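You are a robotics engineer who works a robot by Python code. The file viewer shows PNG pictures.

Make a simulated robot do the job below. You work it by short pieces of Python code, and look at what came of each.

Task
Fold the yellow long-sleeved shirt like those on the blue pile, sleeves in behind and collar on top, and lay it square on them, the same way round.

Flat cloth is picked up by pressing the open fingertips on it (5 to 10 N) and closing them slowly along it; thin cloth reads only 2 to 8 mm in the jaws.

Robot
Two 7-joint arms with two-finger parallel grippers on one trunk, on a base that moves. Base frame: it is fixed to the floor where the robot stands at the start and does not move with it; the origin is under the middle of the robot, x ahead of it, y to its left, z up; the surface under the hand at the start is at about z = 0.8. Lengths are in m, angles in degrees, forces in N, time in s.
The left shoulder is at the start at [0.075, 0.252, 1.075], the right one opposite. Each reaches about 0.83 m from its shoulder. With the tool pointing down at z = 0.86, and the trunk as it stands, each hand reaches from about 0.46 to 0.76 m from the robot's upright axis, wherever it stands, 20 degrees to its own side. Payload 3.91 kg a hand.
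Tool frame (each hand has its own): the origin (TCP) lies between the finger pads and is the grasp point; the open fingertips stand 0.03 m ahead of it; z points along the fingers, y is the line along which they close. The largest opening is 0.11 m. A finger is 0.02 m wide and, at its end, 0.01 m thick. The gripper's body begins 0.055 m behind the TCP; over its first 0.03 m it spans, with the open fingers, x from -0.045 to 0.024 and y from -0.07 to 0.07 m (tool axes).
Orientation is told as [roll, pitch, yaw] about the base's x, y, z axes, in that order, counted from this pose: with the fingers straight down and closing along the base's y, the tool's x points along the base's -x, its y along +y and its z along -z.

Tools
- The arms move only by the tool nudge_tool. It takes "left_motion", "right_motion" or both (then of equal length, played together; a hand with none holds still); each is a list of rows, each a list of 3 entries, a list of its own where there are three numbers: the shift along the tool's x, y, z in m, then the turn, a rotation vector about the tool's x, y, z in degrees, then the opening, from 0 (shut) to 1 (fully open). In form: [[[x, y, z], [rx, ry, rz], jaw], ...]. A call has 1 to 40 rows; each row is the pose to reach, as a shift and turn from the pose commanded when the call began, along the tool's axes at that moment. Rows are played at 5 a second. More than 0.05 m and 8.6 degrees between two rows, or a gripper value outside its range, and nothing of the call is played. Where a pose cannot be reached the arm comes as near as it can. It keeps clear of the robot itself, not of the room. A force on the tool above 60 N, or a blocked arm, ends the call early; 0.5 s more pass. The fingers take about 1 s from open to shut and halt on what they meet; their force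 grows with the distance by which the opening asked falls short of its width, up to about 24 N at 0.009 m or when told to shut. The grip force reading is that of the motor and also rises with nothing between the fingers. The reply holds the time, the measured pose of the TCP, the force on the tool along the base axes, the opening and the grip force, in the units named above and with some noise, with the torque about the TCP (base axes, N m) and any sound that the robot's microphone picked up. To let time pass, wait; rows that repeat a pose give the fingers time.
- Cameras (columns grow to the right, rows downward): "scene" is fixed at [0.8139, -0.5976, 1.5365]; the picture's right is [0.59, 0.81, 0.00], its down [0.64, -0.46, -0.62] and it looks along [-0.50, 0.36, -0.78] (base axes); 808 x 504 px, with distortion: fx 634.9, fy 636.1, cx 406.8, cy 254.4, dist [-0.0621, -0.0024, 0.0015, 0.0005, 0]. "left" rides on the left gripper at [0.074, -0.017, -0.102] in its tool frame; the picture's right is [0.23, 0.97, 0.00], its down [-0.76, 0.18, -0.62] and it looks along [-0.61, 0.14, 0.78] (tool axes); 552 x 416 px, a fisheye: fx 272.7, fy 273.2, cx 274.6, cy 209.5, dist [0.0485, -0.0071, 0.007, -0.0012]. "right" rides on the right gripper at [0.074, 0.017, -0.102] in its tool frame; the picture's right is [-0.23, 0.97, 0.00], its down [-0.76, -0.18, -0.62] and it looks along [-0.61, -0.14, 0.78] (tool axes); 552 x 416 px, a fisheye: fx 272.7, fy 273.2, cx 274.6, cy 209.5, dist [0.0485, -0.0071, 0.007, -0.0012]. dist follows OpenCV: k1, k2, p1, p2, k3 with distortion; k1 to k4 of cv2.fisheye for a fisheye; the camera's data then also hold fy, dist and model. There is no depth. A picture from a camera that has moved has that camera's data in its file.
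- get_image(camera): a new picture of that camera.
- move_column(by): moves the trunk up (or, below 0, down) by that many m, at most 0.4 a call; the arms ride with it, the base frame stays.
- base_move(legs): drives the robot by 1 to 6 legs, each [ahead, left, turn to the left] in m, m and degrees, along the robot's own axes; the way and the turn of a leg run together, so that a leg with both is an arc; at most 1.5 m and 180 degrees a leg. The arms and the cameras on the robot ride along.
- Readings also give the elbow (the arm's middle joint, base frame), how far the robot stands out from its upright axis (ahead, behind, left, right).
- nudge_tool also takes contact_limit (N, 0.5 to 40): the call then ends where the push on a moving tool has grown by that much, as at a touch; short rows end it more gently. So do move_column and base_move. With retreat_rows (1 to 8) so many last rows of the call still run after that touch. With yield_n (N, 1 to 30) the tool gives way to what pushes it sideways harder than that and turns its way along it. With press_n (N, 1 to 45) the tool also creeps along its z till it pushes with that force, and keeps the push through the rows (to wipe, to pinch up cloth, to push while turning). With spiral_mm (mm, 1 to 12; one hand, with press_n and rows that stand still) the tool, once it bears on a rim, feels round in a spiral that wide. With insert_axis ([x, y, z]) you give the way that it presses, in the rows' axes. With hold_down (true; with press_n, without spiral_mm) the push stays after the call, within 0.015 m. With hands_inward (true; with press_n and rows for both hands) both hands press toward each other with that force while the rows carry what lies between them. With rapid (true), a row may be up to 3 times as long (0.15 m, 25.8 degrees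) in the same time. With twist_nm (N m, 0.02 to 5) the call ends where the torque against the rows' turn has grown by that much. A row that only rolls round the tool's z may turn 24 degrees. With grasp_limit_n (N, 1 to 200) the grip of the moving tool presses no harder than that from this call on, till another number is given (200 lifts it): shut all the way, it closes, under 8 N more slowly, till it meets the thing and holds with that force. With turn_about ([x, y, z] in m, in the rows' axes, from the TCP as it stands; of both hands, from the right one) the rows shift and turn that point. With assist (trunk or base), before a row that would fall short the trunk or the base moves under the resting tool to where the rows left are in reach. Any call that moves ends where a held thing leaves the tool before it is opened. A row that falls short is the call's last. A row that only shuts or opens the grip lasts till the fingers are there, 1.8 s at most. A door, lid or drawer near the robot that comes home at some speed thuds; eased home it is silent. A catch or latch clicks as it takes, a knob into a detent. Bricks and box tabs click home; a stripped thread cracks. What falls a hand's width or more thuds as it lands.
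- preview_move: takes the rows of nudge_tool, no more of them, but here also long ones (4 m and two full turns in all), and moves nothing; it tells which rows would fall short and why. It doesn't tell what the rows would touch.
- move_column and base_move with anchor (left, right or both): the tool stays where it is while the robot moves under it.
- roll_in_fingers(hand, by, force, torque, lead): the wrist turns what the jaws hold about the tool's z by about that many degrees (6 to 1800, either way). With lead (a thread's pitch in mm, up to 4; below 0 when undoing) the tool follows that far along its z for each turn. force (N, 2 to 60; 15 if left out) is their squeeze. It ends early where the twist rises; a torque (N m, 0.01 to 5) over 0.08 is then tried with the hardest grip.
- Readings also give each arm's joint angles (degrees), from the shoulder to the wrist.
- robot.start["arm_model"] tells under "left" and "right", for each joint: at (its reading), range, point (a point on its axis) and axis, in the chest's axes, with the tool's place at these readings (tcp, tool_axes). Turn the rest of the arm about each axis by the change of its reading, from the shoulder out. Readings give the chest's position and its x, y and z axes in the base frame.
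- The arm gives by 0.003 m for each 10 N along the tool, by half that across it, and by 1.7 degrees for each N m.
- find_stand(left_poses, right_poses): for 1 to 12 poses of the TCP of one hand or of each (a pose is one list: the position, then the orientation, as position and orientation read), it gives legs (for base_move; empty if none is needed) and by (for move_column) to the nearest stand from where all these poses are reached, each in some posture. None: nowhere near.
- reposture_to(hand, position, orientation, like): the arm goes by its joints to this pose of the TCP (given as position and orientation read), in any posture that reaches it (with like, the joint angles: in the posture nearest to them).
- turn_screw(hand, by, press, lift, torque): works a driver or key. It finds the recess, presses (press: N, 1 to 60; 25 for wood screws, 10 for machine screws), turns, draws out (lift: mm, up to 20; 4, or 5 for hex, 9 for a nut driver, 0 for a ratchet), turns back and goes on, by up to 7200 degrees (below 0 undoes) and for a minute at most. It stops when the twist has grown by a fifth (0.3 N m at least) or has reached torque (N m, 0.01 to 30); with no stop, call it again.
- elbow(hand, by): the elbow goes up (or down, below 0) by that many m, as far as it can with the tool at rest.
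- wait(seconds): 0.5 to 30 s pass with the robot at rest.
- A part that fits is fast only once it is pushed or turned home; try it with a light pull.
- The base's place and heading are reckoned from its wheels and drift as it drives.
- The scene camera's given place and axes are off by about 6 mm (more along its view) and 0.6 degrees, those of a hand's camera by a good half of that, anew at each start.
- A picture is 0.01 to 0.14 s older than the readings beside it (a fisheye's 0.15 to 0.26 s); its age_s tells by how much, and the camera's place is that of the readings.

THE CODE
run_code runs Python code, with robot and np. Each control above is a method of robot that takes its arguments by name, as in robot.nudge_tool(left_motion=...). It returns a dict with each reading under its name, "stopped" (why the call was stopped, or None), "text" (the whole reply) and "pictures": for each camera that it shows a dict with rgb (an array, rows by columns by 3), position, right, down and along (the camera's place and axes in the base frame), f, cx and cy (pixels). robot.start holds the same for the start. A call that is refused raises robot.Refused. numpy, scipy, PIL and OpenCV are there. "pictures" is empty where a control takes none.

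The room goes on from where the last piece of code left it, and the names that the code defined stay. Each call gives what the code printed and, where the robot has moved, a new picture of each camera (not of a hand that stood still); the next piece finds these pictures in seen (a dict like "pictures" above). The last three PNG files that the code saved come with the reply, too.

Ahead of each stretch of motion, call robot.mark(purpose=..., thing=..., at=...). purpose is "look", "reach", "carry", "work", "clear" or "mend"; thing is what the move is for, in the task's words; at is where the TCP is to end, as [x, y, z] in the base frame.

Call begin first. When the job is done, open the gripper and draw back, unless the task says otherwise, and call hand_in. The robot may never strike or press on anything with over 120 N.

Request:
begin()

```text
The code runs in /workdir/runs/start0.
clock: 0.0
left_position: [0.4281, -0.0575, 1.0883]
left_orientation: [-0.4, 0.0, 0.0]
left_wrist_force: [0.0, 0.0, 0.0]
left_ft_torque: [0.0, 0.0, 0.0]
left_gripper_width: 0.11
left_gripper_force: 0.0
left_joint angles: [146.9, 3.4, -84.5, 85.4, -65.0, 98.0, -94.9]
left_elbow: [0.3749, 0.2421, 1.221]
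right_position: [0.3291, -0.4616, 1.1192]
right_orientation: [0.2, -0.4, -0.2]
right_wrist_force: [0.0, 0.0, 0.0]
right_ft_torque: [0.0, 0.0, 0.0]
right_gripper_width: 0.11
right_gripper_force: 0.1
right_joint angles: [54.4, 115.1, 3.0, 113.0, 123.1, -103.7, 22.9]
right_elbow: [0.047, -0.5529, 1.2181]
trunk travel left (down, up): [-0.338, 0.176]
robot x, y, heading: [-0.0013, -0.0005, 0.0]
stands out: [0.48, 0.31, 0.32, 0.63]
chest position: [0.058, -0.0001, 1.0853]
chest axes: [[0.8529, 0.0, -0.5221], [0.0, 1.0, 0.0], [0.5221, 0.0, 0.8529]]
at 0 s; pictures: scene, right, left
```

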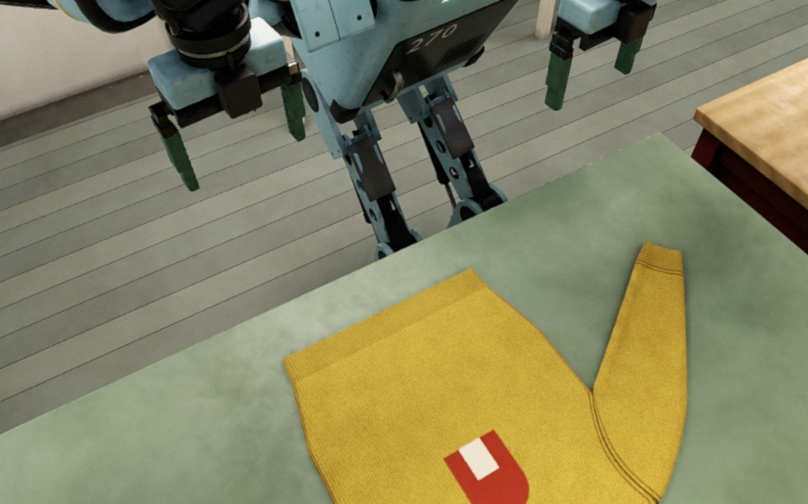

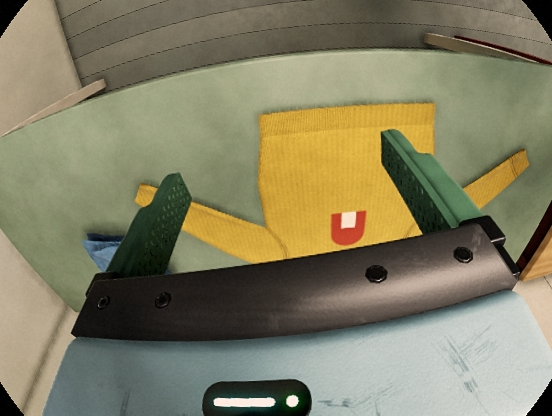

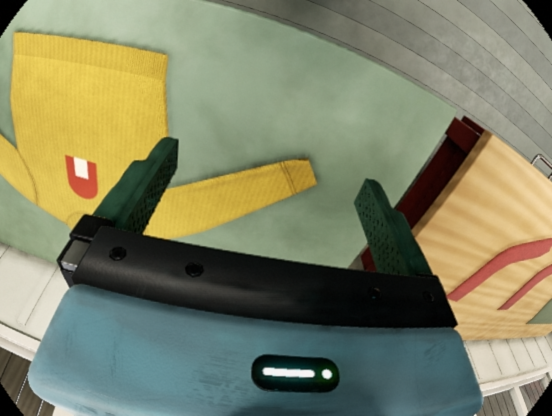

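```python
import numpy as np, cv2, json
from PIL import Image
print(robot.start.keys())
for k,v in robot.start['pictures'].items():
    print(k,{a:(b if a!='rgb' else b.shape) for a,b in v.items()})
print(robot.start['arm_model'])
print(robot.start['text'])
import os; print(os.listdir('.'))
```

```text
dict_keys(['stopped', 'text', 'clock', 'left_position', 'left_orientation', 'left_wrist_force', 'left_ft_torque', 'left_gripper_width', 'left_gripper_force', 'left_joint angles', 'left_elbow', 'right_position', 'right_orientation', 'right_wrist_force', 'right_ft_torque', 'right_gripper_width', 'right_gripper_force', 'right_joint angles', 'right_elbow', 'trunk travel left (down, up)', 'robot x, y, heading', 'stands out', 'chest position', 'chest axes', 'pictures', 'arm_model'])
scene {'position': array([ 0.8139, -0.5976,  1.5365]), 'right': array([0.5856, 0.8106, 0.    ]), 'down': array([ 0.6359, -0.4594, -0.6202]), 'along': array([-0.5027,  0.3632, -0.7844]), 'f': 634.9, 'cx': 406.8, 'cy': 254.4, 'fy': 636.1, 'dist': array([-0.0621, -0.0024,  0.0015,  0.0005,  0.    ]), 'model': 'radial', 'age_s': 0.11, 'rgb': (504, 808, 3)}
right {'position': array([ 0.2545, -0.4447,  1.2195]), 'right': array([0.2307, 0.973 , 0.0037]), 'down': array([ 0.7571, -0.1819,  0.6274]), 'along': array([ 0.6112, -0.142 , -0.7787]), 'f': 272.7, 'cx': 274.6, 'cy': 209.5, 'fy': 273.2, 'dist': array([ 0.0485, -0.0071,  0.007 , -0.0012]), 'model': 'fisheye', 'age_s': 0.176, 'rgb': (416, 552, 3)}
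left {'position': array([ 0.3538, -0.0755,  1.1903]), 'right': array([-0.2268,  0.9739, -0.008 ]), 'down': array([0.7621, 0.1825, 0.6212]), 'along': array([ 0.6064,  0.1348, -0.7836]), 'f': 272.7, 'cx': 274.6, 'cy': 209.5, 'fy': 273.2, 'dist': array([ 0.0485, -0.0071,  0.007 , -0.0012]), 'model': 'fisheye', 'age_s': 0.245, 'rgb': (416, 552, 3)}
{'left': {'at': [146.88, 3.43, -84.45, 85.44, -64.96, 98.04, -94.87], 'range': [[-66.0, 170.0], [-23.0, 147.0], [-147.0, 147.0], [2.0, 144.0], [-164.0, 164.0], [-115.0, 115.0], [-172.0, 172.0]], 'point': [[0.02, 0.182, 0.0], [0.02, 0.252, 0.0], [0.0745, 0.258, 0.0835], [0.2001, 0.2421, 0.2813], [0.216, 0.1494, 0.3227], [0.215, -0.0565, 0.3579], [0.2437, -0.0569, 0.311]], 'axis': [[0.0, -1.0, 0.0], [-0.8375, 0.0, 0.5464], [-0.5454, -0.0599, -0.836], [0.8368, -0.0965, -0.539], [0.0049, 0.9856, -0.1688], [0.8502, 0.0848, 0.5196], [-0.5219, 0.0068, 0.853]], 'slides': [False, False, False, False, False, False, False], 'tcp': [0.3141, -0.0578, 0.1959], 'tool_axes': [[-0.853, 0.0001, -0.522], [0.0036, 1.0, -0.0058], [0.5219, -0.0068, -0.853]]}, 'right': {'at': [54.41, 115.1, 2.96, 113.04, 123.1, -103.74, 22.93], 'range': [[-66.0, 170.0], [-23.0, 147.0], [-147.0, 147.0], [2.0, 144.0], [-164.0, 164.0], [-115.0, 115.0], [-172.0, 172.0]], 'point': [[0.02, -0.182, 0.0], [0.02, -0.252, 0.0], [-0.0144, -0.3424, 0.0247], [-0.0785, -0.5527, 0.1074], [-0.0193, -0.5406, 0.1905], [0.1134, -0.4624, 0.3316], [0.1424, -0.4622, 0.2849]], 'axis': [[0.0, -1.0, 0.0], [-0.582, 0.0, -0.8132], [-0.345, -0.9055, 0.2469], [-0.7655, 0.4237, 0.4843], [0.6349, 0.3746, 0.6757], [0.3302, -0.9222, 0.2011], [0.5277, 0.0038, -0.8494]], 'slides': [False, False, False, False, False, False, False], 'tcp': [0.2136, -0.4616, 0.1702], 'tool_axes': [[-0.8494, 0.0033, -0.5277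], [0.0009, 1.0, 0.005], [0.5277, 0.0038, -0.8494]]}}
clock: 0.0
left_position: [0.4281, -0.0575, 1.0883]
left_orientation: [-0.4, 0.0, 0.0]
left_wrist_force: [0.0, 0.0, 0.0]
left_ft_torque: [0.0, 0.0, 0.0]
left_gripper_width: 0.11
left_gripper_force: 0.0
left_joint angles: [146.9, 3.4, -84.5, 85.4, -65.0, 98.0, -94.9]
left_elbow: [0.3749, 0.2421, 1.221]
right_position: [0.3291, -0.4616, 1.1192]
right_orientation: [0.2, -0.4, -0.2]
right_wrist_force: [0.0, 0.0, 0.0]
right_ft_torque: [0.0, 0.0, 0.0]
right_gripper_width: 0.11
right_gripper_force: 0.1
right_joint angles: [54.4, 115.1, 3.0, 113.0, 123.1, -103.7, 22.9]
right_elbow: [0.047, -0.5529, 1.2181]
trunk travel left (down, up): [-0.338, 0.176]
robot x, y, heading: [-0.0013, -0.0005, 0.0]
stands out: [0.48, 0.31, 0.32, 0.63]
chest position: [0.058, -0.0001, 1.0853]
chest axes: [[0.8529, 0.0, -0.5221], [0.0, 1.0, 0.0], [0.5221, 0.0, 0.8529]]
['now.json', '.link', '.new', '.mark', '.shown', 'printed.txt', 'pics']
at 0 s; pictures: none, as the robot has not moved
```

```python
from scipy.spatial.transform import Rotation as Rot
def project(cam,P):
    P=np.asarray(P,float); sh=P.shape[:-1]
    d=P.reshape(-1,3)-np.array(cam['position'])
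    X=d@np.array(cam['right']);Y=d@np.array(cam['down']);Z=d@np.array(cam['along'])
    k=cam['dist']
    if cam['model']=='fisheye':
        r=np.hypot(X,Y);th=np.arctan2(r,Z)
        td=th*(1+k[0]*th**2+k[1]*th**4+k[2]*th**6+k[3]*th**8)
        s=td/np.maximum(r,1e-9);x=X*s;y=Y*s
        bad=th>1.45
    else:
        x=X/Z;y=Y/Z;r2=x*x+y*y
        rad=1+k[0]*r2+k[1]*r2**2+k[4]*r2**3
        x,y=x*rad+2*k[2]*x*y+k[3]*(r2+2*x*x),y*rad+k[2]*(r2+2*y*y)+2*k[3]*x*y
        bad=(Z<=0)|(r2>1.5)
    u=cam['f']*x+cam['cx'];v=cam['fy']*y+cam['cy']
    u[bad]=-1e4;v[bad]=-1e4
    return np.stack([u,v],-1).reshape(sh+(2,))
def ray(cam,uv):
    K=np.array([[cam['f'],0,cam['cx']],[0,cam['fy'],cam['cy']],[0,0,1.]])
    p=np.array(uv,float).reshape(-1,1,2)
    if cam['model']=='fisheye':
        xd=(p[:,0,0]-cam['cx'])/cam['f'];yd=(p[:,0,1]-cam['cy'])/cam['fy']
        td=np.hypot(xd,yd);th=td.copy();k=cam['dist']
        for i in range(30):
            th=td/(1+k[0]*th**2+k[1]*th**4+k[2]*th**6+k[3]*th**8)
        s=np.sin(th)/np.maximum(td,1e-9)
        v=np.stack([xd*s,yd*s,np.cos(th)],-1)
    else:
        n=cv2.undistortPoints(p,K,np.array(cam['dist'])).reshape(-1,2)
        v=np.c_[n,np.ones(len(n))]
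    d=v[:,:1]*np.array(cam['right'])+v[:,1:2]*np.array(cam['down'])+v[:,2:]*np.array(cam['along'])
    return d/np.linalg.norm(d,axis=1,keepdims=True)
def onplane(cam,uv,z=0.8):
    d=ray(cam,uv);o=np.array(cam['position'])
    return o+d*((z-o[2])/d[:,2:])
def tri(c1,uv1,c2,uv2):
    d1=ray(c1,uv1)[0];d2=ray(c2,uv2)[0];o1=np.array(c1['position']);o2=np.array(c2['position'])
    t=np.linalg.lstsq(np.c_[d1,-d2],o2-o1,rcond=None)[0]
    a=o1+t[0]*d1;b=o2+t[1]*d2
    return (a+b)/2,np.linalg.norm(a-b)
def topview(cam,z=0.8,xr=(0.2,1.2),yr=(-1.2,0.4),res=0.0015,grid=0.1):
    # up = +x, left = +y
    xs=np.arange(xr[1],xr[0],-res);ys=np.arange(yr[1],yr[0],-res)
    X,Y=np.meshgrid(xs,ys,indexing='ij')
    uv=project(cam,np.stack([X,Y,np.full_like(X,z)],-1)).astype(np.float32)
    im=cv2.remap(np.ascontiguousarray(cam['rgb']),uv[...,0],uv[...,1],cv2.INTER_CUBIC)
    if grid:
        ov=im.copy()
        for x in np.arange(np.ceil(xr[0]/grid)*grid,xr[1]+1e-6,grid):
            r=int(round((xr[1]-x)/res));cv2.line(ov,(0,r),(im.shape[1],r),(255,255,255),1);cv2.putText(im,'%.2f'%x,(2,r-2),0,0.4,(255,0,255),1);cv2.putText(ov,'%.2f'%x,(2,r-2),0,0.4,(255,0,255),1)
        for y in np.arange(np.ceil(yr[0]/grid)*grid,yr[1]+1e-6,grid):
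            c=int(round((yr[1]-y)/res));cv2.line(ov,(c,0),(c,im.shape[0]),(255,255,255),1);cv2.putText(im,'%.2f'%y,(c+2,12),0,0.4,(255,0,255),1);cv2.putText(ov,'%.2f'%y,(c+2,12),0,0.4,(255,0,255),1)
        im=cv2.addWeighted(im,0.7,ov,0.3,0)
    return im
def save(im,name): Image.fromarray(im).save(name)
S0=robot.start['pictures']
for k in S0: save(topview(S0[k]),'top_%s.png'%k)
print(tri(S0['scene'],(284,359),S0['right'],(260,114)))
print(tri(S0['scene'],(472,268),S0['right'],(434,103)))
print(tri(S0['scene'],(284,359),S0['left'],(15,32)))
print(tri(S0['scene'],(472,268),S0['left'],(167,54)))
print(tri(S0['scene'],(645,243),S0['left'],(309,159)))
print(tri(S0['scene'],(444,459),S0['left'],(65,155)))
print(tri(S0['scene'],(444,459),S0['right'],(331,212)))
```

```text
(array([ 0.38965184, -0.49427628,  0.80341961]), np.float64(0.00876499813102042))
(array([ 0.42127329, -0.20205982,  0.80379742]), np.float64(0.00976406514850025))
(array([ 0.39323689, -0.49270101,  0.81300812]), np.float64(0.006362357222220688))
(array([ 0.42261903, -0.20728272,  0.81764953]), np.float64(0.01133612781593098))
(array([0.53901182, 0.02404174, 0.81814883]), np.float64(0.015624541072020801))
(array([ 0.61615322, -0.40858061,  0.81273406]), np.float64(0.012169073859718015))
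(array([ 0.61732314, -0.40706273,  0.80128372]), np.float64(0.010434528804203388))
at 0 s; pictures: top_scene.png, top_right.png, top_left.png
```

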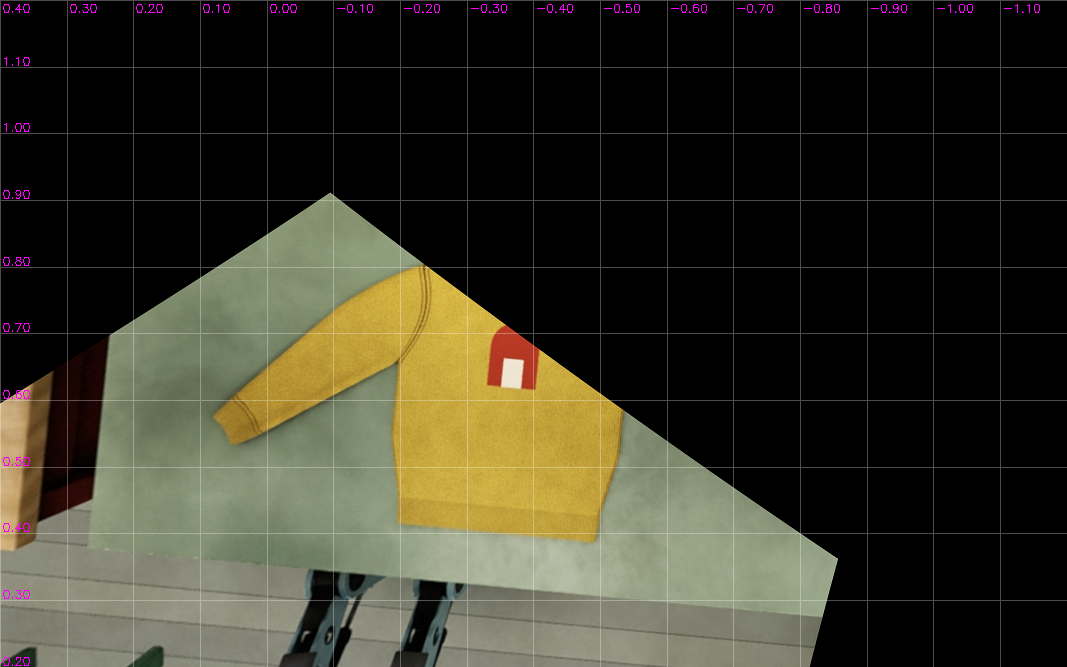

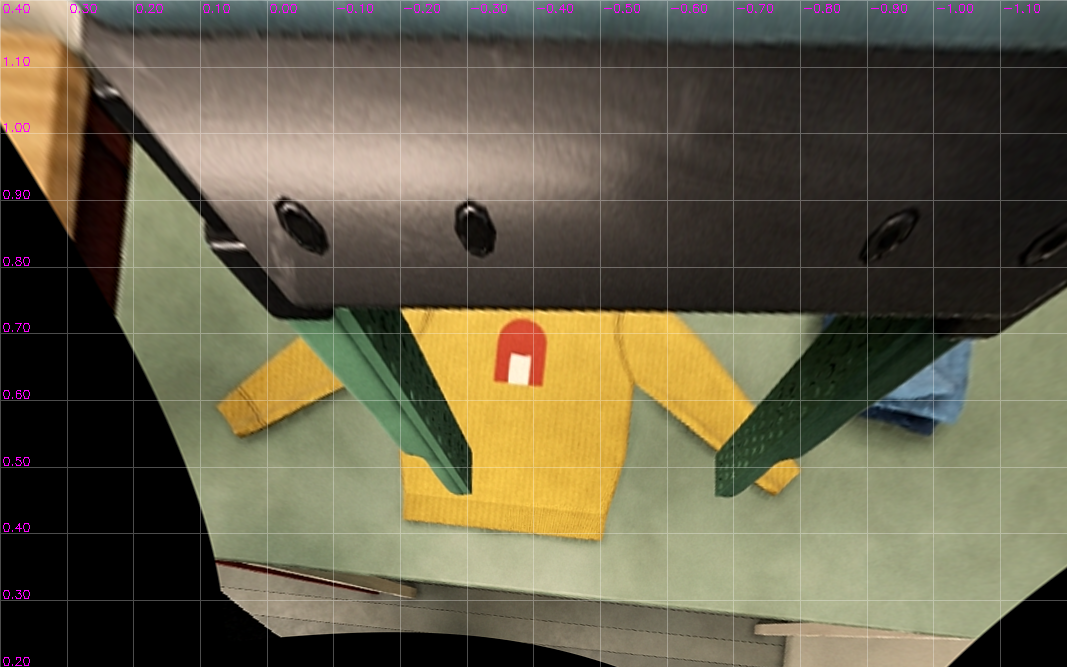

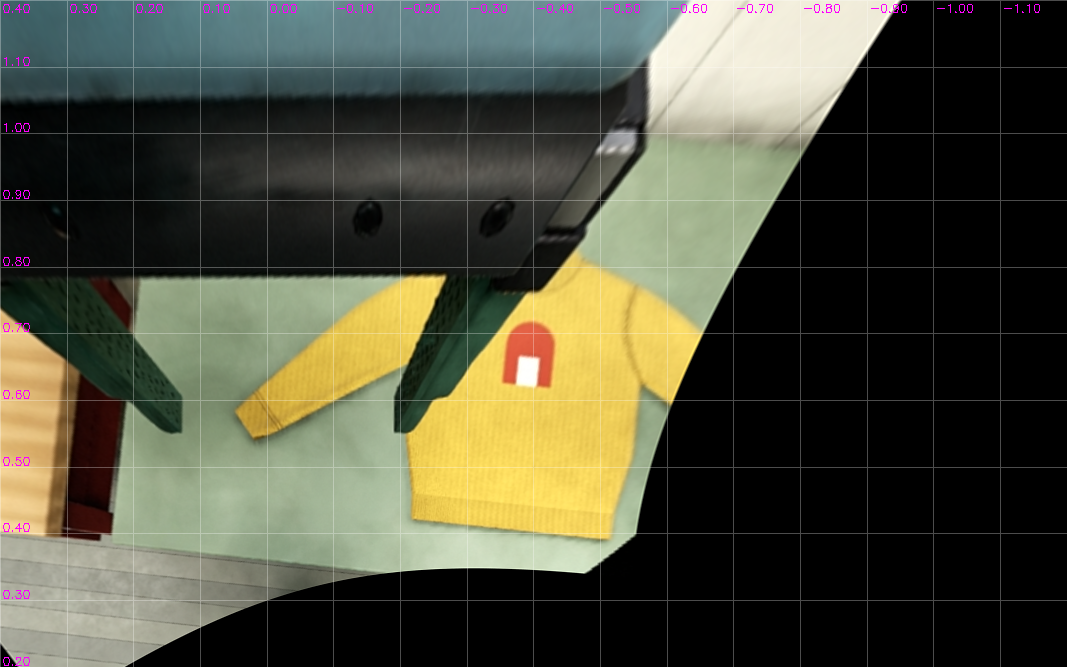

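```python
sc=S0['scene']
E=onplane(sc,[(0,434),(200,343),(400,252),(660,133)],0.8);print(E, np.degrees(np.arctan2(E[-1,0]-E[0,0],E[-1,1]-E[0,1])))
print(onplane(sc,[(284,359),(472,268),(645,243),(681,252),(593,391),(444,459),(494,430)],0.803))
im=cv2.resize(S0['right']['rgb'][180:320,40:200],None,fx=6,fy=6,interpolation=cv2.INTER_CUBIC);save(im,'a.png')
im=cv2.resize(S0['left']['rgb'][130:290,0:200],None,fx=5,fy=5,interpolation=cv2.INTER_CUBIC);save(im,'b.png')
for x in (0.35,0.4,0.45,0.5,0.7,0.75,0.8,0.85,0.9):
    r=robot.find_stand(left_poses=[[x,0.1,0.83,0,0,0]],right_poses=[[x,-0.1,0.83,0,0,0]])
    print(x,r['text'])
```

```text
[[ 0.27527461 -0.8325843   0.8       ]
 [ 0.30182018 -0.57002869  0.8       ]
 [ 0.3323189  -0.2621025   0.8       ]
 [ 0.38226823  0.26659827  0.8       ]] 5.559613831032349
[[ 0.39076894 -0.4900457   0.803     ]
 [ 0.41945784 -0.19605912  0.803     ]
 [ 0.53612083  0.04600824  0.803     ]
 [ 0.57981715  0.07709049  0.803     ]
 [ 0.66035256 -0.19561147  0.803     ]
 [ 0.61832262 -0.40219574  0.803     ]
 [ 0.62556905 -0.33096135  0.803     ]]
0.35 legs: []
by: 0.0
0.4 legs: []
by: 0.0
0.45 legs: []
by: 0.1
0.5 legs: []
by: 0.0
0.7 legs: [[0.15, 0.0, 0.0]]
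by: 0.0
0.75 legs: [[0.225, -0.075, 0.0]]
by: 0.0
0.8 legs: [[0.225, -0.075, 0.0]]
by: 0.0
0.85 legs: [[0.225, -0.075, 0.0]]
by: -0.1
0.9 legs: None
by: None
at 0 s; pictures: scene, a.png, b.png
```

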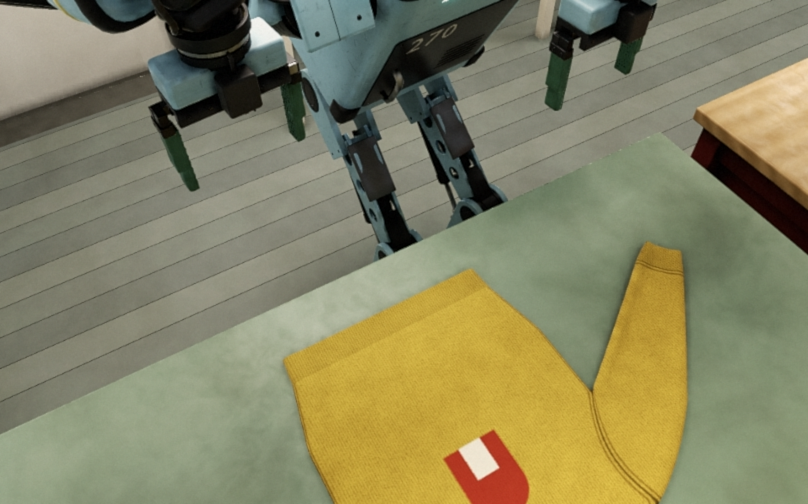

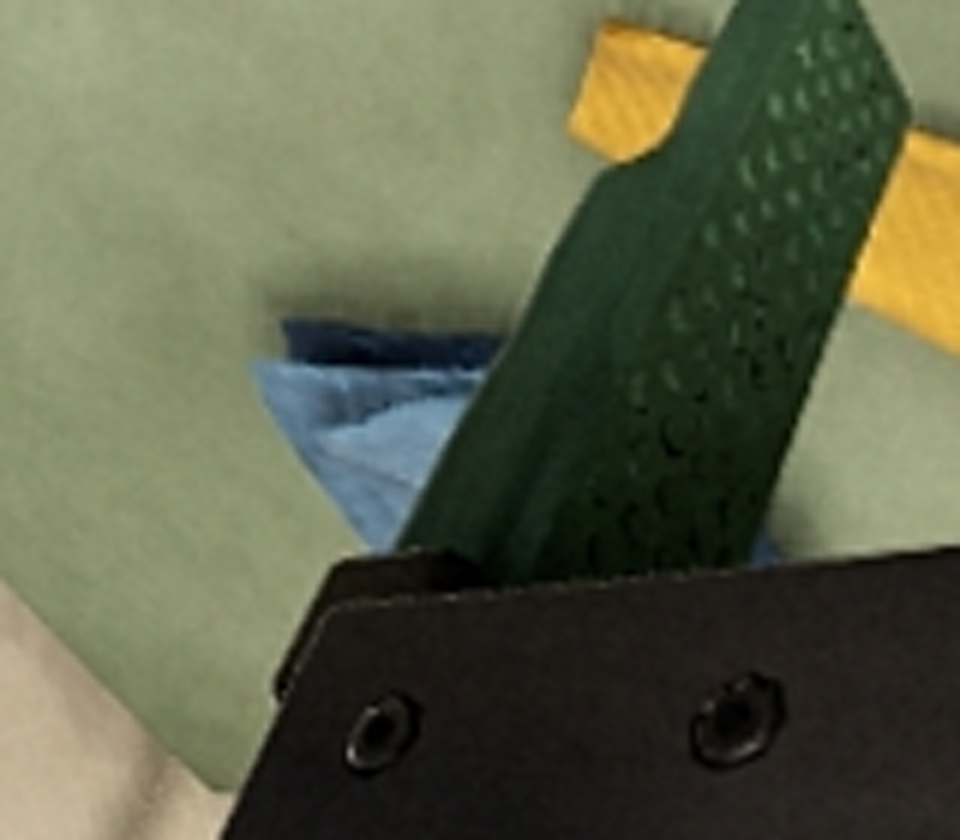

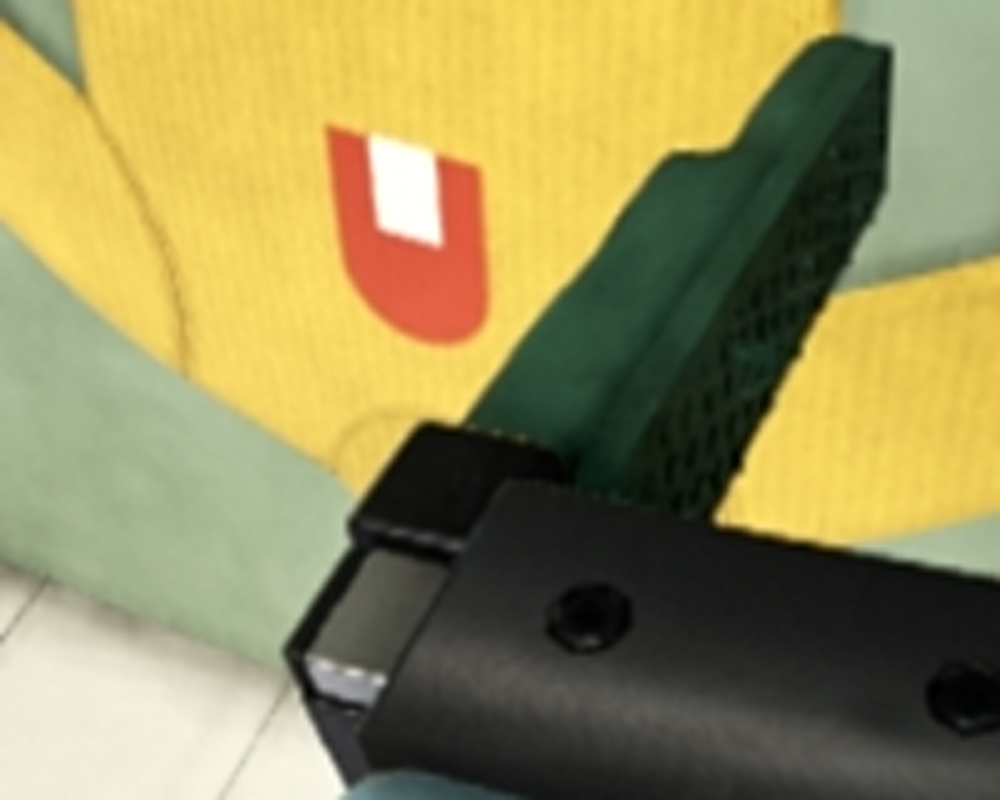

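```python
from scipy.spatial.transform import Slerp
R0=np.diag([-1.,1,-1])
def Rori(o): return Rot.from_euler('xyz',o,degrees=True).as_matrix()@R0
def oriR(R): return Rot.from_matrix(R@R0.T).as_euler('xyz',degrees=True)
ST=dict(robot.start)
def upd(r,show=True):
    for k,v in r.items():
        if k not in('pictures',): ST[k]=v
    if show:
        print('stopped:',r.get('stopped'),'t',r.get('clock'),'base',r.get('robot x, y, heading'),'chest',r.get('chest position'))
        for h in('left','right'):
            if h+'_position' in r: print(' ',h,r[h+'_position'],r[h+'_orientation'],'F',r[h+'_wrist_force'],'w',r[h+'_gripper_width'],'g',r[h+'_gripper_force'],'q',r[h+'_joint angles'])
    return r
def cur(h): return np.array(ST[h+'_position'],float),Rori(ST[h+'_orientation'])
def torows(h,poses,ref=None):
    p0,Rr=ref if ref is not None else cur(h)
    return [[[float(a) for a in Rr.T@(np.array(p)-p0)],[float(a) for a in Rot.from_matrix(Rr.T@R).as_rotvec(degrees=True)],float(np.clip(j,0,1))] for p,R,j in poses]
def ease(s): return s*s*(3-2*s)
def line(p0,Ra,j0,p1,Rb,j1,n,e=True):
    sl=Slerp([0,1],Rot.from_matrix([Ra,Rb]));out=[]
    for i in range(1,n+1):
        s=i/n; s=0.5*s+0.5*ease(s) if e else s
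        out.append((np.array(p0)*(1-s)+np.array(p1)*s,sl(s).as_matrix(),j0*(1-s)+j1*s))
    return out
CAMT={'left':dict(p=[0.074,-0.017,-0.102]),'right':dict(p=[0.074,0.017,-0.102])}
for h in CAMT:
    p,R=cur(h);c=S0[h]
    CAMT[h]=dict(p=R.T@(c['position']-p),right=R.T@c['right'],down=R.T@c['down'],along=R.T@c['along'])
def simcam(h,p,R):
    c=dict(S0[h]);t=CAMT[h]
    c['position']=np.array(p)+R@t['p']
    for k in('right','down','along'): c[k]=R@t[k]
    return c
pts=np.array([[.55,-1.02,.84],[.58,-.8,.84],[.82,-1.05,.84],[.85,-.83,.84],[.87,-.4,.8],[.47,-.78,.8],[.8,-.55,.8]])
for p,o in [((0.50,-0.72,1.15),(0,-20,-15)),((0.52,-0.75,1.13),(0,-15,-15)),((0.48,-0.66,1.15),(0,-20,-25))]:
    c=simcam('right',p,Rori(o));print(project(c,pts).round().tolist())
    p0,Ra=cur('right')
    print(robot.preview_move(right_motion=torows('right',line(p0,Ra,1,p,Rori(o),1,10)))['text'])
```

```text
[[127.0, 124.0], [237.0, 73.0], [206.0, 199.0], [293.0, 174.0], [469.0, 103.0], [208.0, -1.0], [406.0, 100.0]]
every row is in reach
[[132.0, 131.0], [252.0, 77.0], [213.0, 215.0], [306.0, 190.0], [487.0, 115.0], [224.0, -2.0], [425.0, 111.0]]
right hand would fall short: row 9, 10 (row 9: the arm is stretched; short by 0.013 m and 1.0 degrees; no clear posture reaches the last pose from here; it does with the base 0.071 m ahead and -0.071 to the left; it does with the tool turned by [-8.0, -29.0, 0.0] degrees about the base axes; with assist the robot looks for a place from which the rows are in reach)
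[[144.0, 158.0], [230.0, 103.0], [227.0, 213.0], [303.0, 183.0], [471.0, 92.0], [192.0, 41.0], [403.0, 99.0]]
every row is in reach
at 0 s; pictures: scene
```

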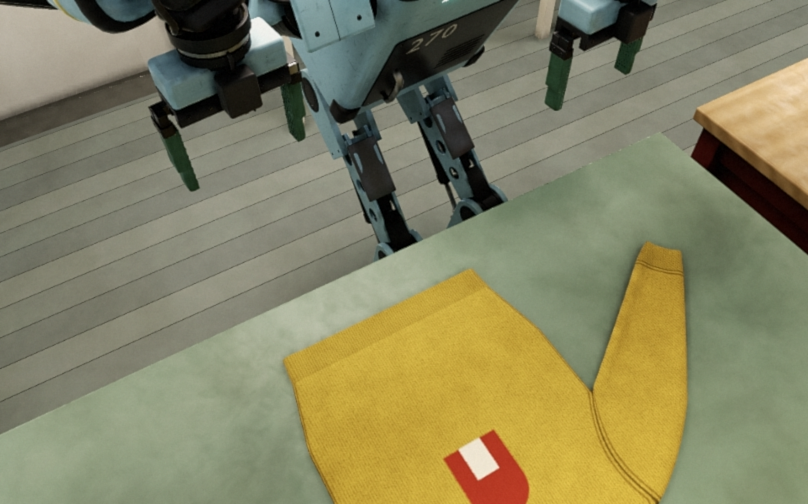

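```python
p=(0.48,-0.66,1.15);o=(0,-18,-33)
print(project(simcam('right',p,Rori(o)),pts).round().tolist())
p0,Ra=cur('right')
rows=torows('right',line(p0,Ra,1,p,Rori(o),1,9))
pv=robot.preview_move(right_motion=rows)['text'];print(pv)
if pv.startswith('every'):
    robot.mark(purpose='look',thing='blue pile',at=list(p))
    r=upd(robot.nudge_tool(right_motion=rows))
    robot.wait(seconds=0.5) if False else None
    L1=robot.get_image(camera='right')['pictures']['right']
    save(cv2.resize(L1['rgb'],None,fx=2.5,fy=2.5,interpolation=cv2.INTER_CUBIC),'a.png')
    save(topview(L1,0.8,(0.2,1.1),(-1.3,0.1),0.0012),'b.png')
```

```text
[[169.0, 172.0], [246.0, 112.0], [255.0, 221.0], [328.0, 185.0], [490.0, 76.0], [202.0, 55.0], [420.0, 91.0]]
every row is in reach
stopped: None t 2.3 base [-0.0013, -0.0005, 0.0] chest [0.0581, -0.0001, 1.085]
  left [0.4281, -0.0575, 1.0883] [-0.4, 0.0, 0.0] F [0.0, -0.2, -0.1] w 0.11 g 0.1 q [146.9, 3.4, -84.4, 85.4, -64.9, 98.1, -94.9]
  right [0.4804, -0.6599, 1.1496] [0.1, -17.9, -32.9] F [-0.1, 0.3, 0.2] w 0.11 g 0.1 q [17.4, 124.5, 12.5, 62.8, 116.8, -83.9, 16.9]
at 2 s; pictures: scene, right, a.png, b.png
```

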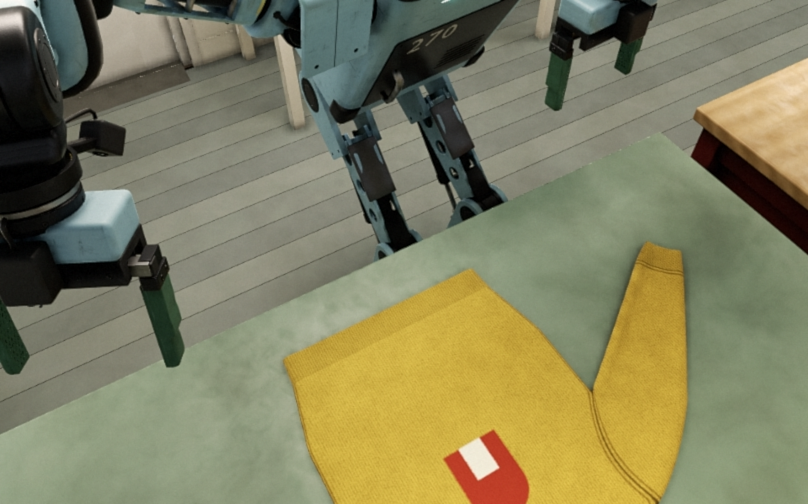

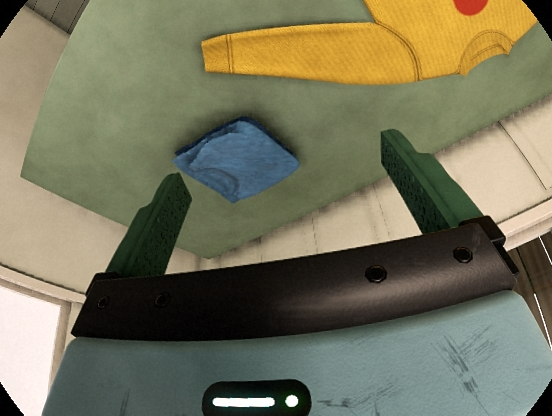

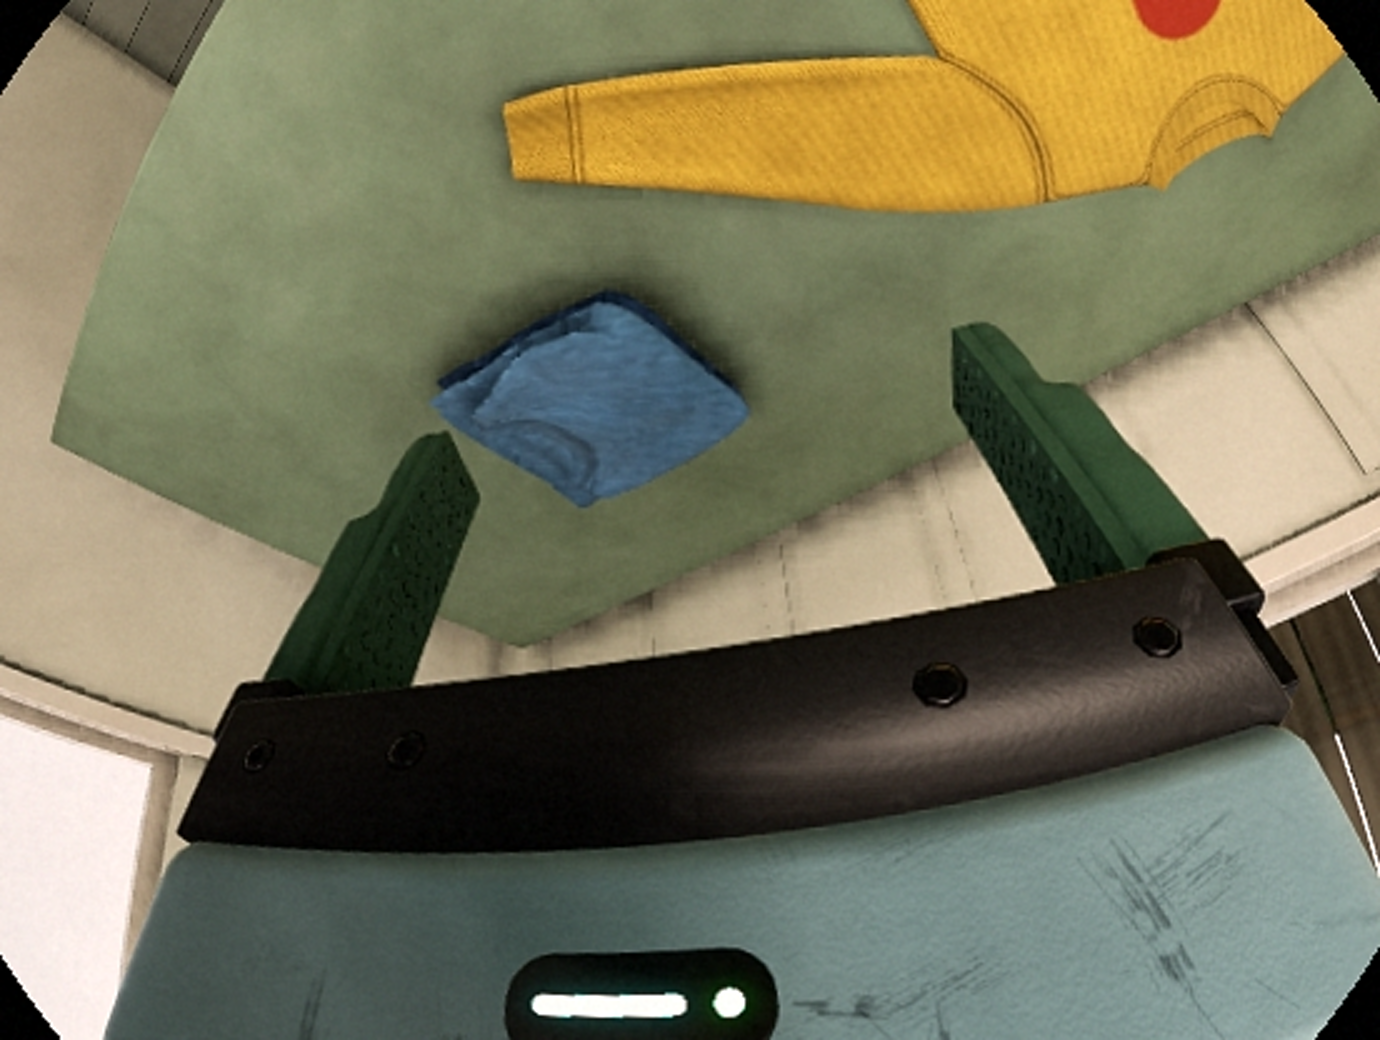

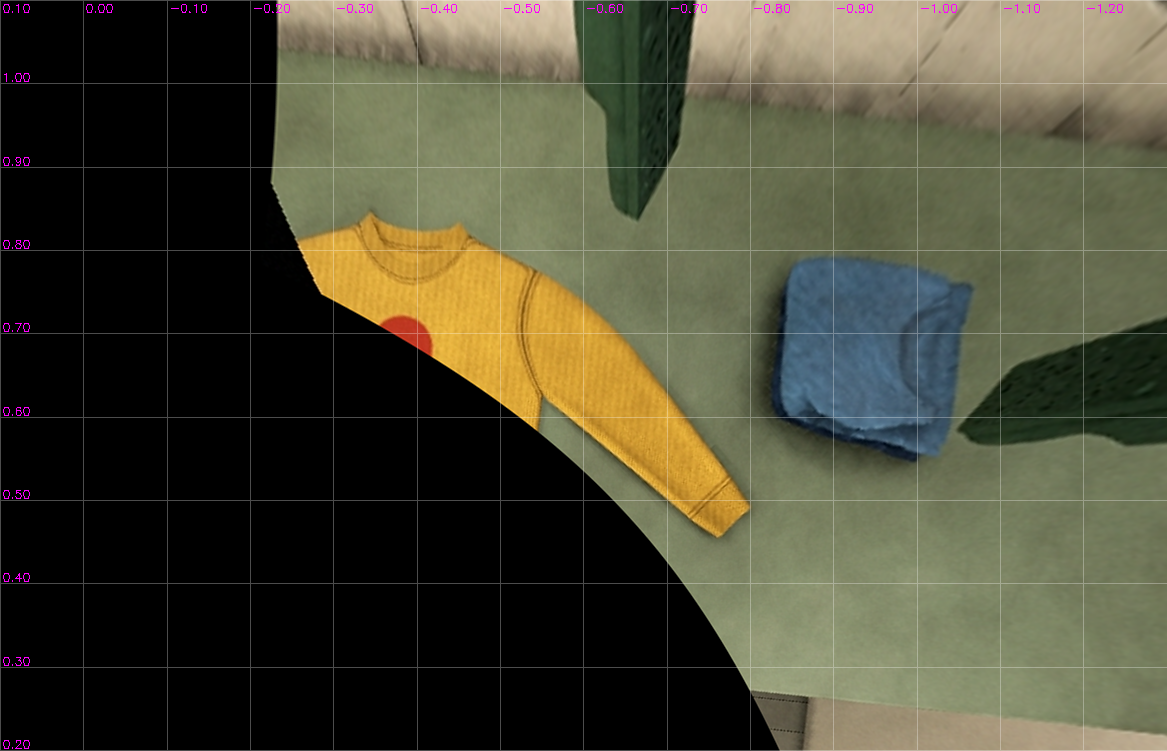

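```python
ims=[robot.get_image(camera='right')['pictures']['right'] for i in range(8)]
L1=dict(ims[-1]);L1['rgb']=np.mean([i['rgb'] for i in ims],0).astype(np.uint8)
def enh(im,g=0.7): return (255*(im/255.)**g).astype(np.uint8)
save(enh(cv2.resize(L1['rgb'][100:220,160:315],None,fx=8,fy=8,interpolation=cv2.INTER_CUBIC)),'a.png')
save(enh(topview(L1,0.83,(0.48,0.83),(-1.1,-0.74),0.0004,0.05)),'b.png')
print(tri(L1,(173,161),S0['right'],(82,240.5)))
print(tri(L1,(175.5,153),S0['right'],(87,233.5)))
print(tri(L1,(201.5,41.5),S0['right'],(140.5,183.5)))
print(tri(L1,(205,71),S0['right'],(135,201)))
```

```text
(array([ 0.54813715, -0.99638154,  0.82532758]), np.float64(0.0022728319431734624))
(array([ 0.55117829, -1.00025218,  0.79640722]), np.float64(0.002738328486942013))
(array([ 0.45589328, -0.75864174,  0.80502876]), np.float64(0.0010006399517877396))
(array([ 0.49228567, -0.79826699,  0.80134929]), np.float64(0.003586411754058271))
at 2 s; pictures: a.png, b.png
```

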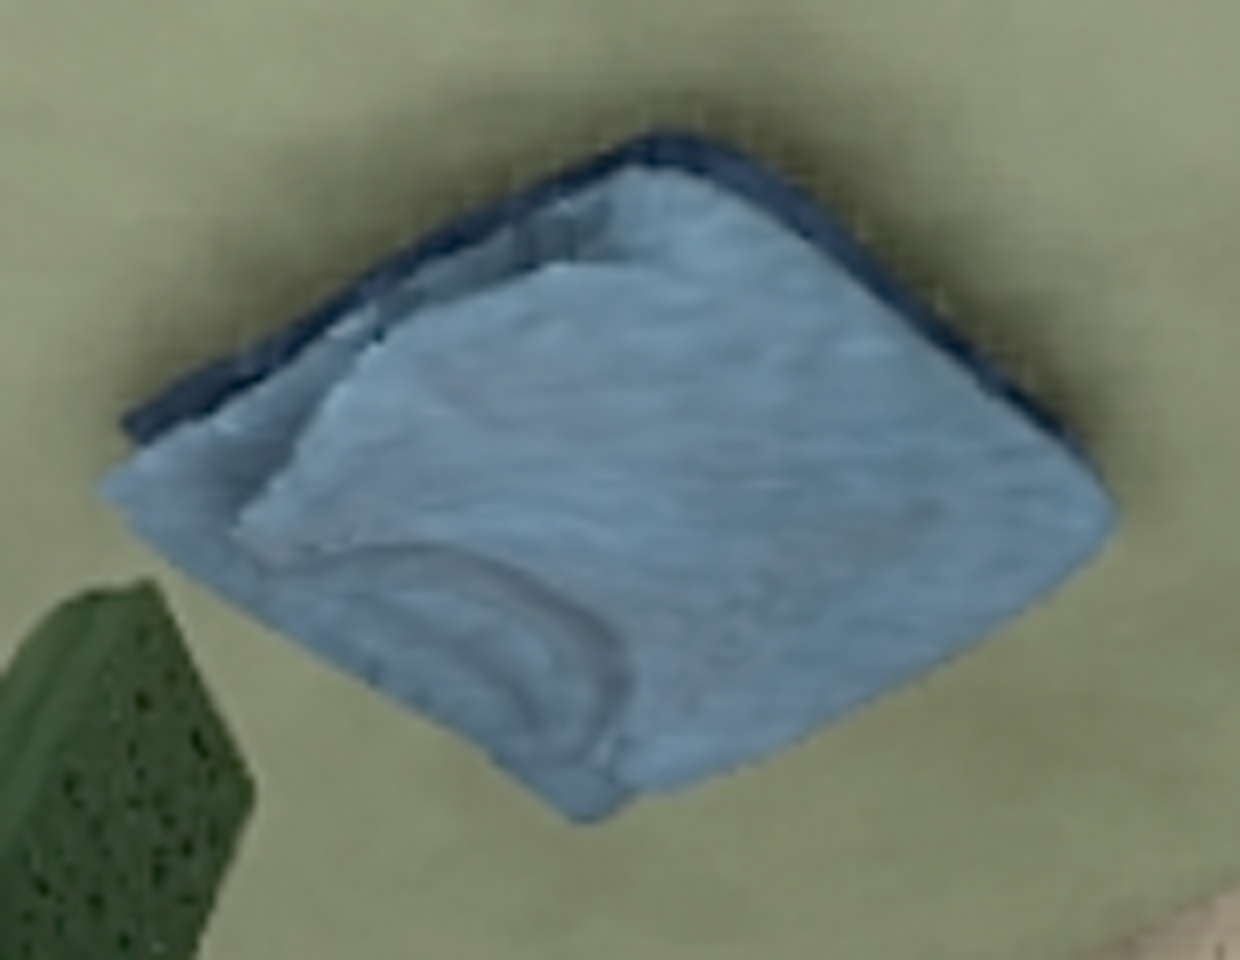

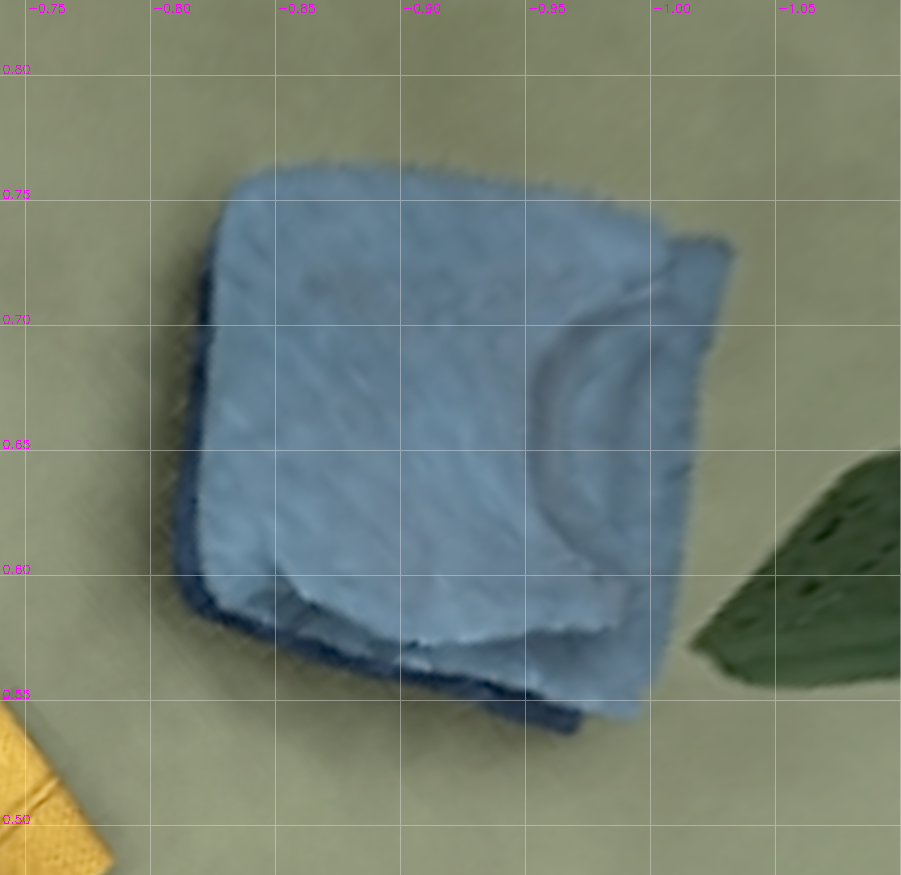

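```python
import time; print(os.cpu_count())
try:
    import numba; print('numba',numba.__version__)
except Exception as e: print(e)
import shutil; print(shutil.which('gcc'),shutil.which('cc'),shutil.which('g++'))
AM=robot.start['arm_model']
def rodr(a,t):
    K=np.array([[0,-a[2],a[1]],[a[2],0,-a[0]],[-a[1],a[0],0]]);return np.eye(3)+np.sin(t)*K+(1-np.cos(t))*K@K
def fkc(h,q):
    m=AM[h];R=np.eye(3);t=np.zeros(3);P=[];A=[]
    for i in range(7):
        a=np.array(m['axis'][i]);a=a/np.linalg.norm(a);p=np.array(m['point'][i])
        P.append(R@p+t);A.append(R@a)
        Ri=rodr(a,np.radians(q[i]-m['at'][i]));t=R@(p-Ri@p)+t;R=R@Ri
    return R@np.array(m['tcp'])+t,R@np.array(m['tool_axes']).T,np.array(P),np.array(A)
def chest(): return np.array(ST['chest position']),np.array(ST['chest axes']).T
def fk(h,q,ch=None):
    c,C=ch or chest();p,R,P,A=fkc(h,q);return c+C@p,C@R,c+P@C.T,A@C.T
p,R,P,A=fk('right',ST['right_joint angles']);print(p,oriR(R),P.round(3))
def ik(h,p,R,q0,ch=None,it=60):
    q=np.array(q0,float);rg=np.array(AM[h]['range'])
    for i in range(it):
        pc,Rc,P,A=fk(h,q,ch)
        e=np.r_[np.array(p)-pc,0.2*Rot.from_matrix(R@Rc.T).as_rotvec()]
        if np.linalg.norm(e)<3e-4:break
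        J=np.r_[np.cross(A,pc-P).T,0.2*A.T]
        for k in range(3):
            dq=np.degrees(J.T@np.linalg.solve(J@J.T+3e-4*np.eye(6),e))
            b=((q+dq<rg[:,0]+2)&(dq<0))|((q+dq>rg[:,1]-2)&(dq>0))
            if not b.any():break
            J[:,b]=0
        dq*=min(1,15/np.abs(dq).max()) if np.abs(dq).max()>0 else 0
        q=np.clip(q+dq,rg[:,0]+2,rg[:,1]-2)
    return q,np.linalg.norm(e)
for h in('left','right'):
  for o in((0,0,0),(0,-20,0),(0,20,0)):
    print(h,o)
    for y in(0.4,0.25,0.1,0,-0.1,-0.2):
        yy=y if h=='left' else -y
        s=''
        for x in np.arange(0.2,0.86,0.04):
            q,e=ik(h,(x,yy,0.83),Rori(o),robot.start[h+'_joint angles'])
            s+='#' if e<1e-3 else '.'
        print('  y',yy,s)
print(np.arange(0.2,0.86,0.04).round(2))
```

```text
2
No module named 'numba'
None None None
[ 0.48036217 -0.65990324  1.14969108] [  0.18109926 -17.98387623 -32.98618633] [[ 0.075 -0.182  1.075]
 [ 0.075 -0.252  1.075]
 [ 0.089 -0.334  1.129]
 [ 0.151 -0.523  1.255]
 [ 0.234 -0.573  1.29 ]
 [ 0.431 -0.629  1.33 ]
 [ 0.445 -0.638  1.278]]
left (0, 0, 0)
  y 0.4 ....########.....
  y 0.25 .....########....
  y 0.1 ....#########....
  y 0 ..##########.....
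  y -0.1 ###########......
  y -0.2 ...###...........
left (0, -20, 0)
  y 0.4 ......########...
  y 0.25 .......########..
  y 0.1 ......#########..
  y 0 ...###########...
  y -0.1 ..##########.....
  y -0.2 .....###.........
left (0, 20, 0)
  y 0.4 ..#########......
  y 0.25 ...#########.....
  y 0.1 ..#########......
  y 0 ##########.......
  y -0.1 #########........
  y -0.2 ..##.............
right (0, 0, 0)
  y -0.4 ...#########.....
  y -0.25 ....#####........
  y -0.1 .................
  y 0 ........#........
  y 0.1 .......##........
  y 0.2 .................
right (0, -20, 0)
  y -0.4 ....#########....
  y -0.25 ......#####......
  y -0.1 .................
  y 0 ..........#......
  y 0.1 .........##......
  y 0.2 .................
right (0, 20, 0)
  y -0.4 .#########.......
  y -0.25 ..#####..........
  y -0.1 .....#...........
  y 0 ..#..#.#.........
  y 0.1 #......#.........
  y 0.2 .................
[0.2  0.24 0.28 0.32 0.36 0.4  0.44 0.48 0.52 0.56 0.6  0.64 0.68 0.72
 0.76 0.8  0.84]
at 2 s; pictures: none, as the robot has not moved
```

```python
def pv1(h,p,o):
    rows=torows(h,[(p,Rori(o),1)])
    return robot.preview_move(**{h+'_motion':rows})['text']
t=time.time()
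for h,o in (('right',(0,0,0)),('right',(0,0,90)),('left',(0,0,0)),('left',(0,0,-90))):
    print(h,o)
    for y in(0.25,0.1,0,-0.1):
        yy=y if h=='left' else -y
        s=''
        for x in np.arange(0.28,0.78,0.04):
            tx=pv1(h,(x,yy,0.84),o)
            s+='#' if tx.startswith('every') else '.'
        print('  y',yy,s,round(time.time()-t))
print(pv1('right',(0.36,-0.2,0.84),(0,0,0)))
print(pv1('right',(0.72,-0.2,0.84),(0,0,0)))
```

```text
right (0, 0, 0)
  y -0.25 ..#######.... 2
  y -0.1 ..#.......... 5
  y 0 ............. 9
  y 0.1 ............. 12
right (0, 0, 90)
  y -0.25 ..#######.... 14
  y -0.1 ..#.......... 17
  y 0 ............. 21
  y 0.1 ............. 24
left (0, 0, 0)
  y 0.25 ..#########.. 26
  y 0.1 ###########.. 26
  y 0 ##########... 27
  y -0.1 ########..... 29
left (0, 0, -90)
  y 0.25 ............. 30
  y 0.1 ###.......... 31
  y 0 ####......... 32
  y -0.1 ####......... 34
every row is in reach
right hand would fall short: row 1 (row 1: joint 2 at its end (1 is at the shoulder); short by 0.132 m and 8.0 degrees; the last pose is in reach with the trunk moved by -0.05 m; with assist the robot looks for a place from which the rows are in reach)
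at 2 s; pictures: scene
```

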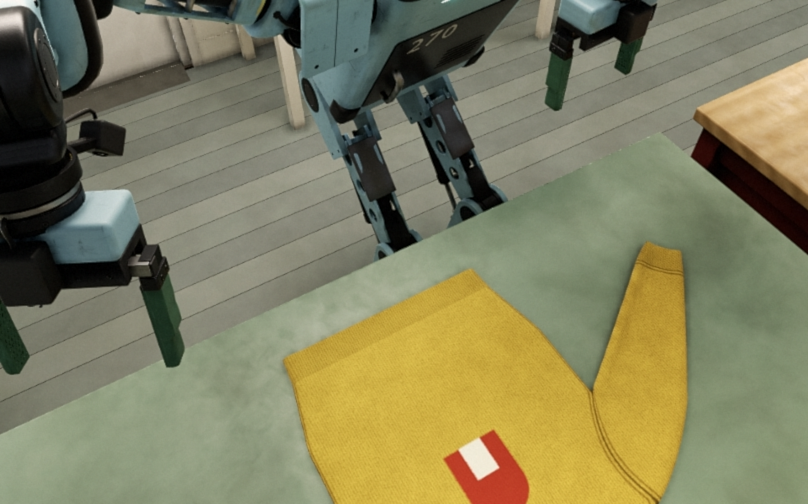

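```python
sc=robot.get_image(camera='scene')['pictures']['scene']
def ony(cam,uv,y):
    d=ray(cam,uv);o=np.array(cam['position']);return o+d*((y-o[1])/d[:,1:2])
for name,uv,y in (('plate bottom mid',(425,84),0),('plate top mid',(445,20),0),('chest low right corner',(345,122),-0.1),('right leg low',(398,245),-0.09),('left leg low',(485,200),0.09),('right leg up',(355,135),-0.09),('left leg up',(440,100),0.09)):
    print(name,ony(sc,[uv],y).round(3))
save(enh(cv2.resize(sc['rgb'][0:280,260:560],None,fx=3.5,fy=3.5,interpolation=cv2.INTER_CUBIC)),'a.png')
for x in (0.8,0.82,0.84,0.86,0.88):
    print(x,robot.find_stand(left_poses=[[x,-0.26,0.83,0,0,84]],right_poses=[[x-0.025,-0.52,0.83,0,0,84]])['text'].replace('\n',' '))
```

```text
plate bottom mid [[0.044 0.    0.814]]
plate top mid [[0.093 0.    0.97 ]]
chest low right corner [[-0.093 -0.1    0.679]]
right leg low [[ 0.078 -0.09   0.44 ]]
left leg low [[0.15  0.09  0.536]]
right leg up [[-0.074 -0.09   0.653]]
left leg up [[-0.019  0.09   0.696]]
0.8 legs: [[0.225, -0.45, 0.0]] by: 0.0
0.82 legs: [[0.3, -0.375, 0.0]] by: 0.1
0.84 legs: [[0.3, -0.375, 0.0]] by: 0.1
0.86 legs: [[0.3, -0.375, 0.0]] by: 0.1
0.88 legs: [[0.3, -0.375, 0.0]] by: 0.1
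at 2 s; pictures: scene, a.png
```

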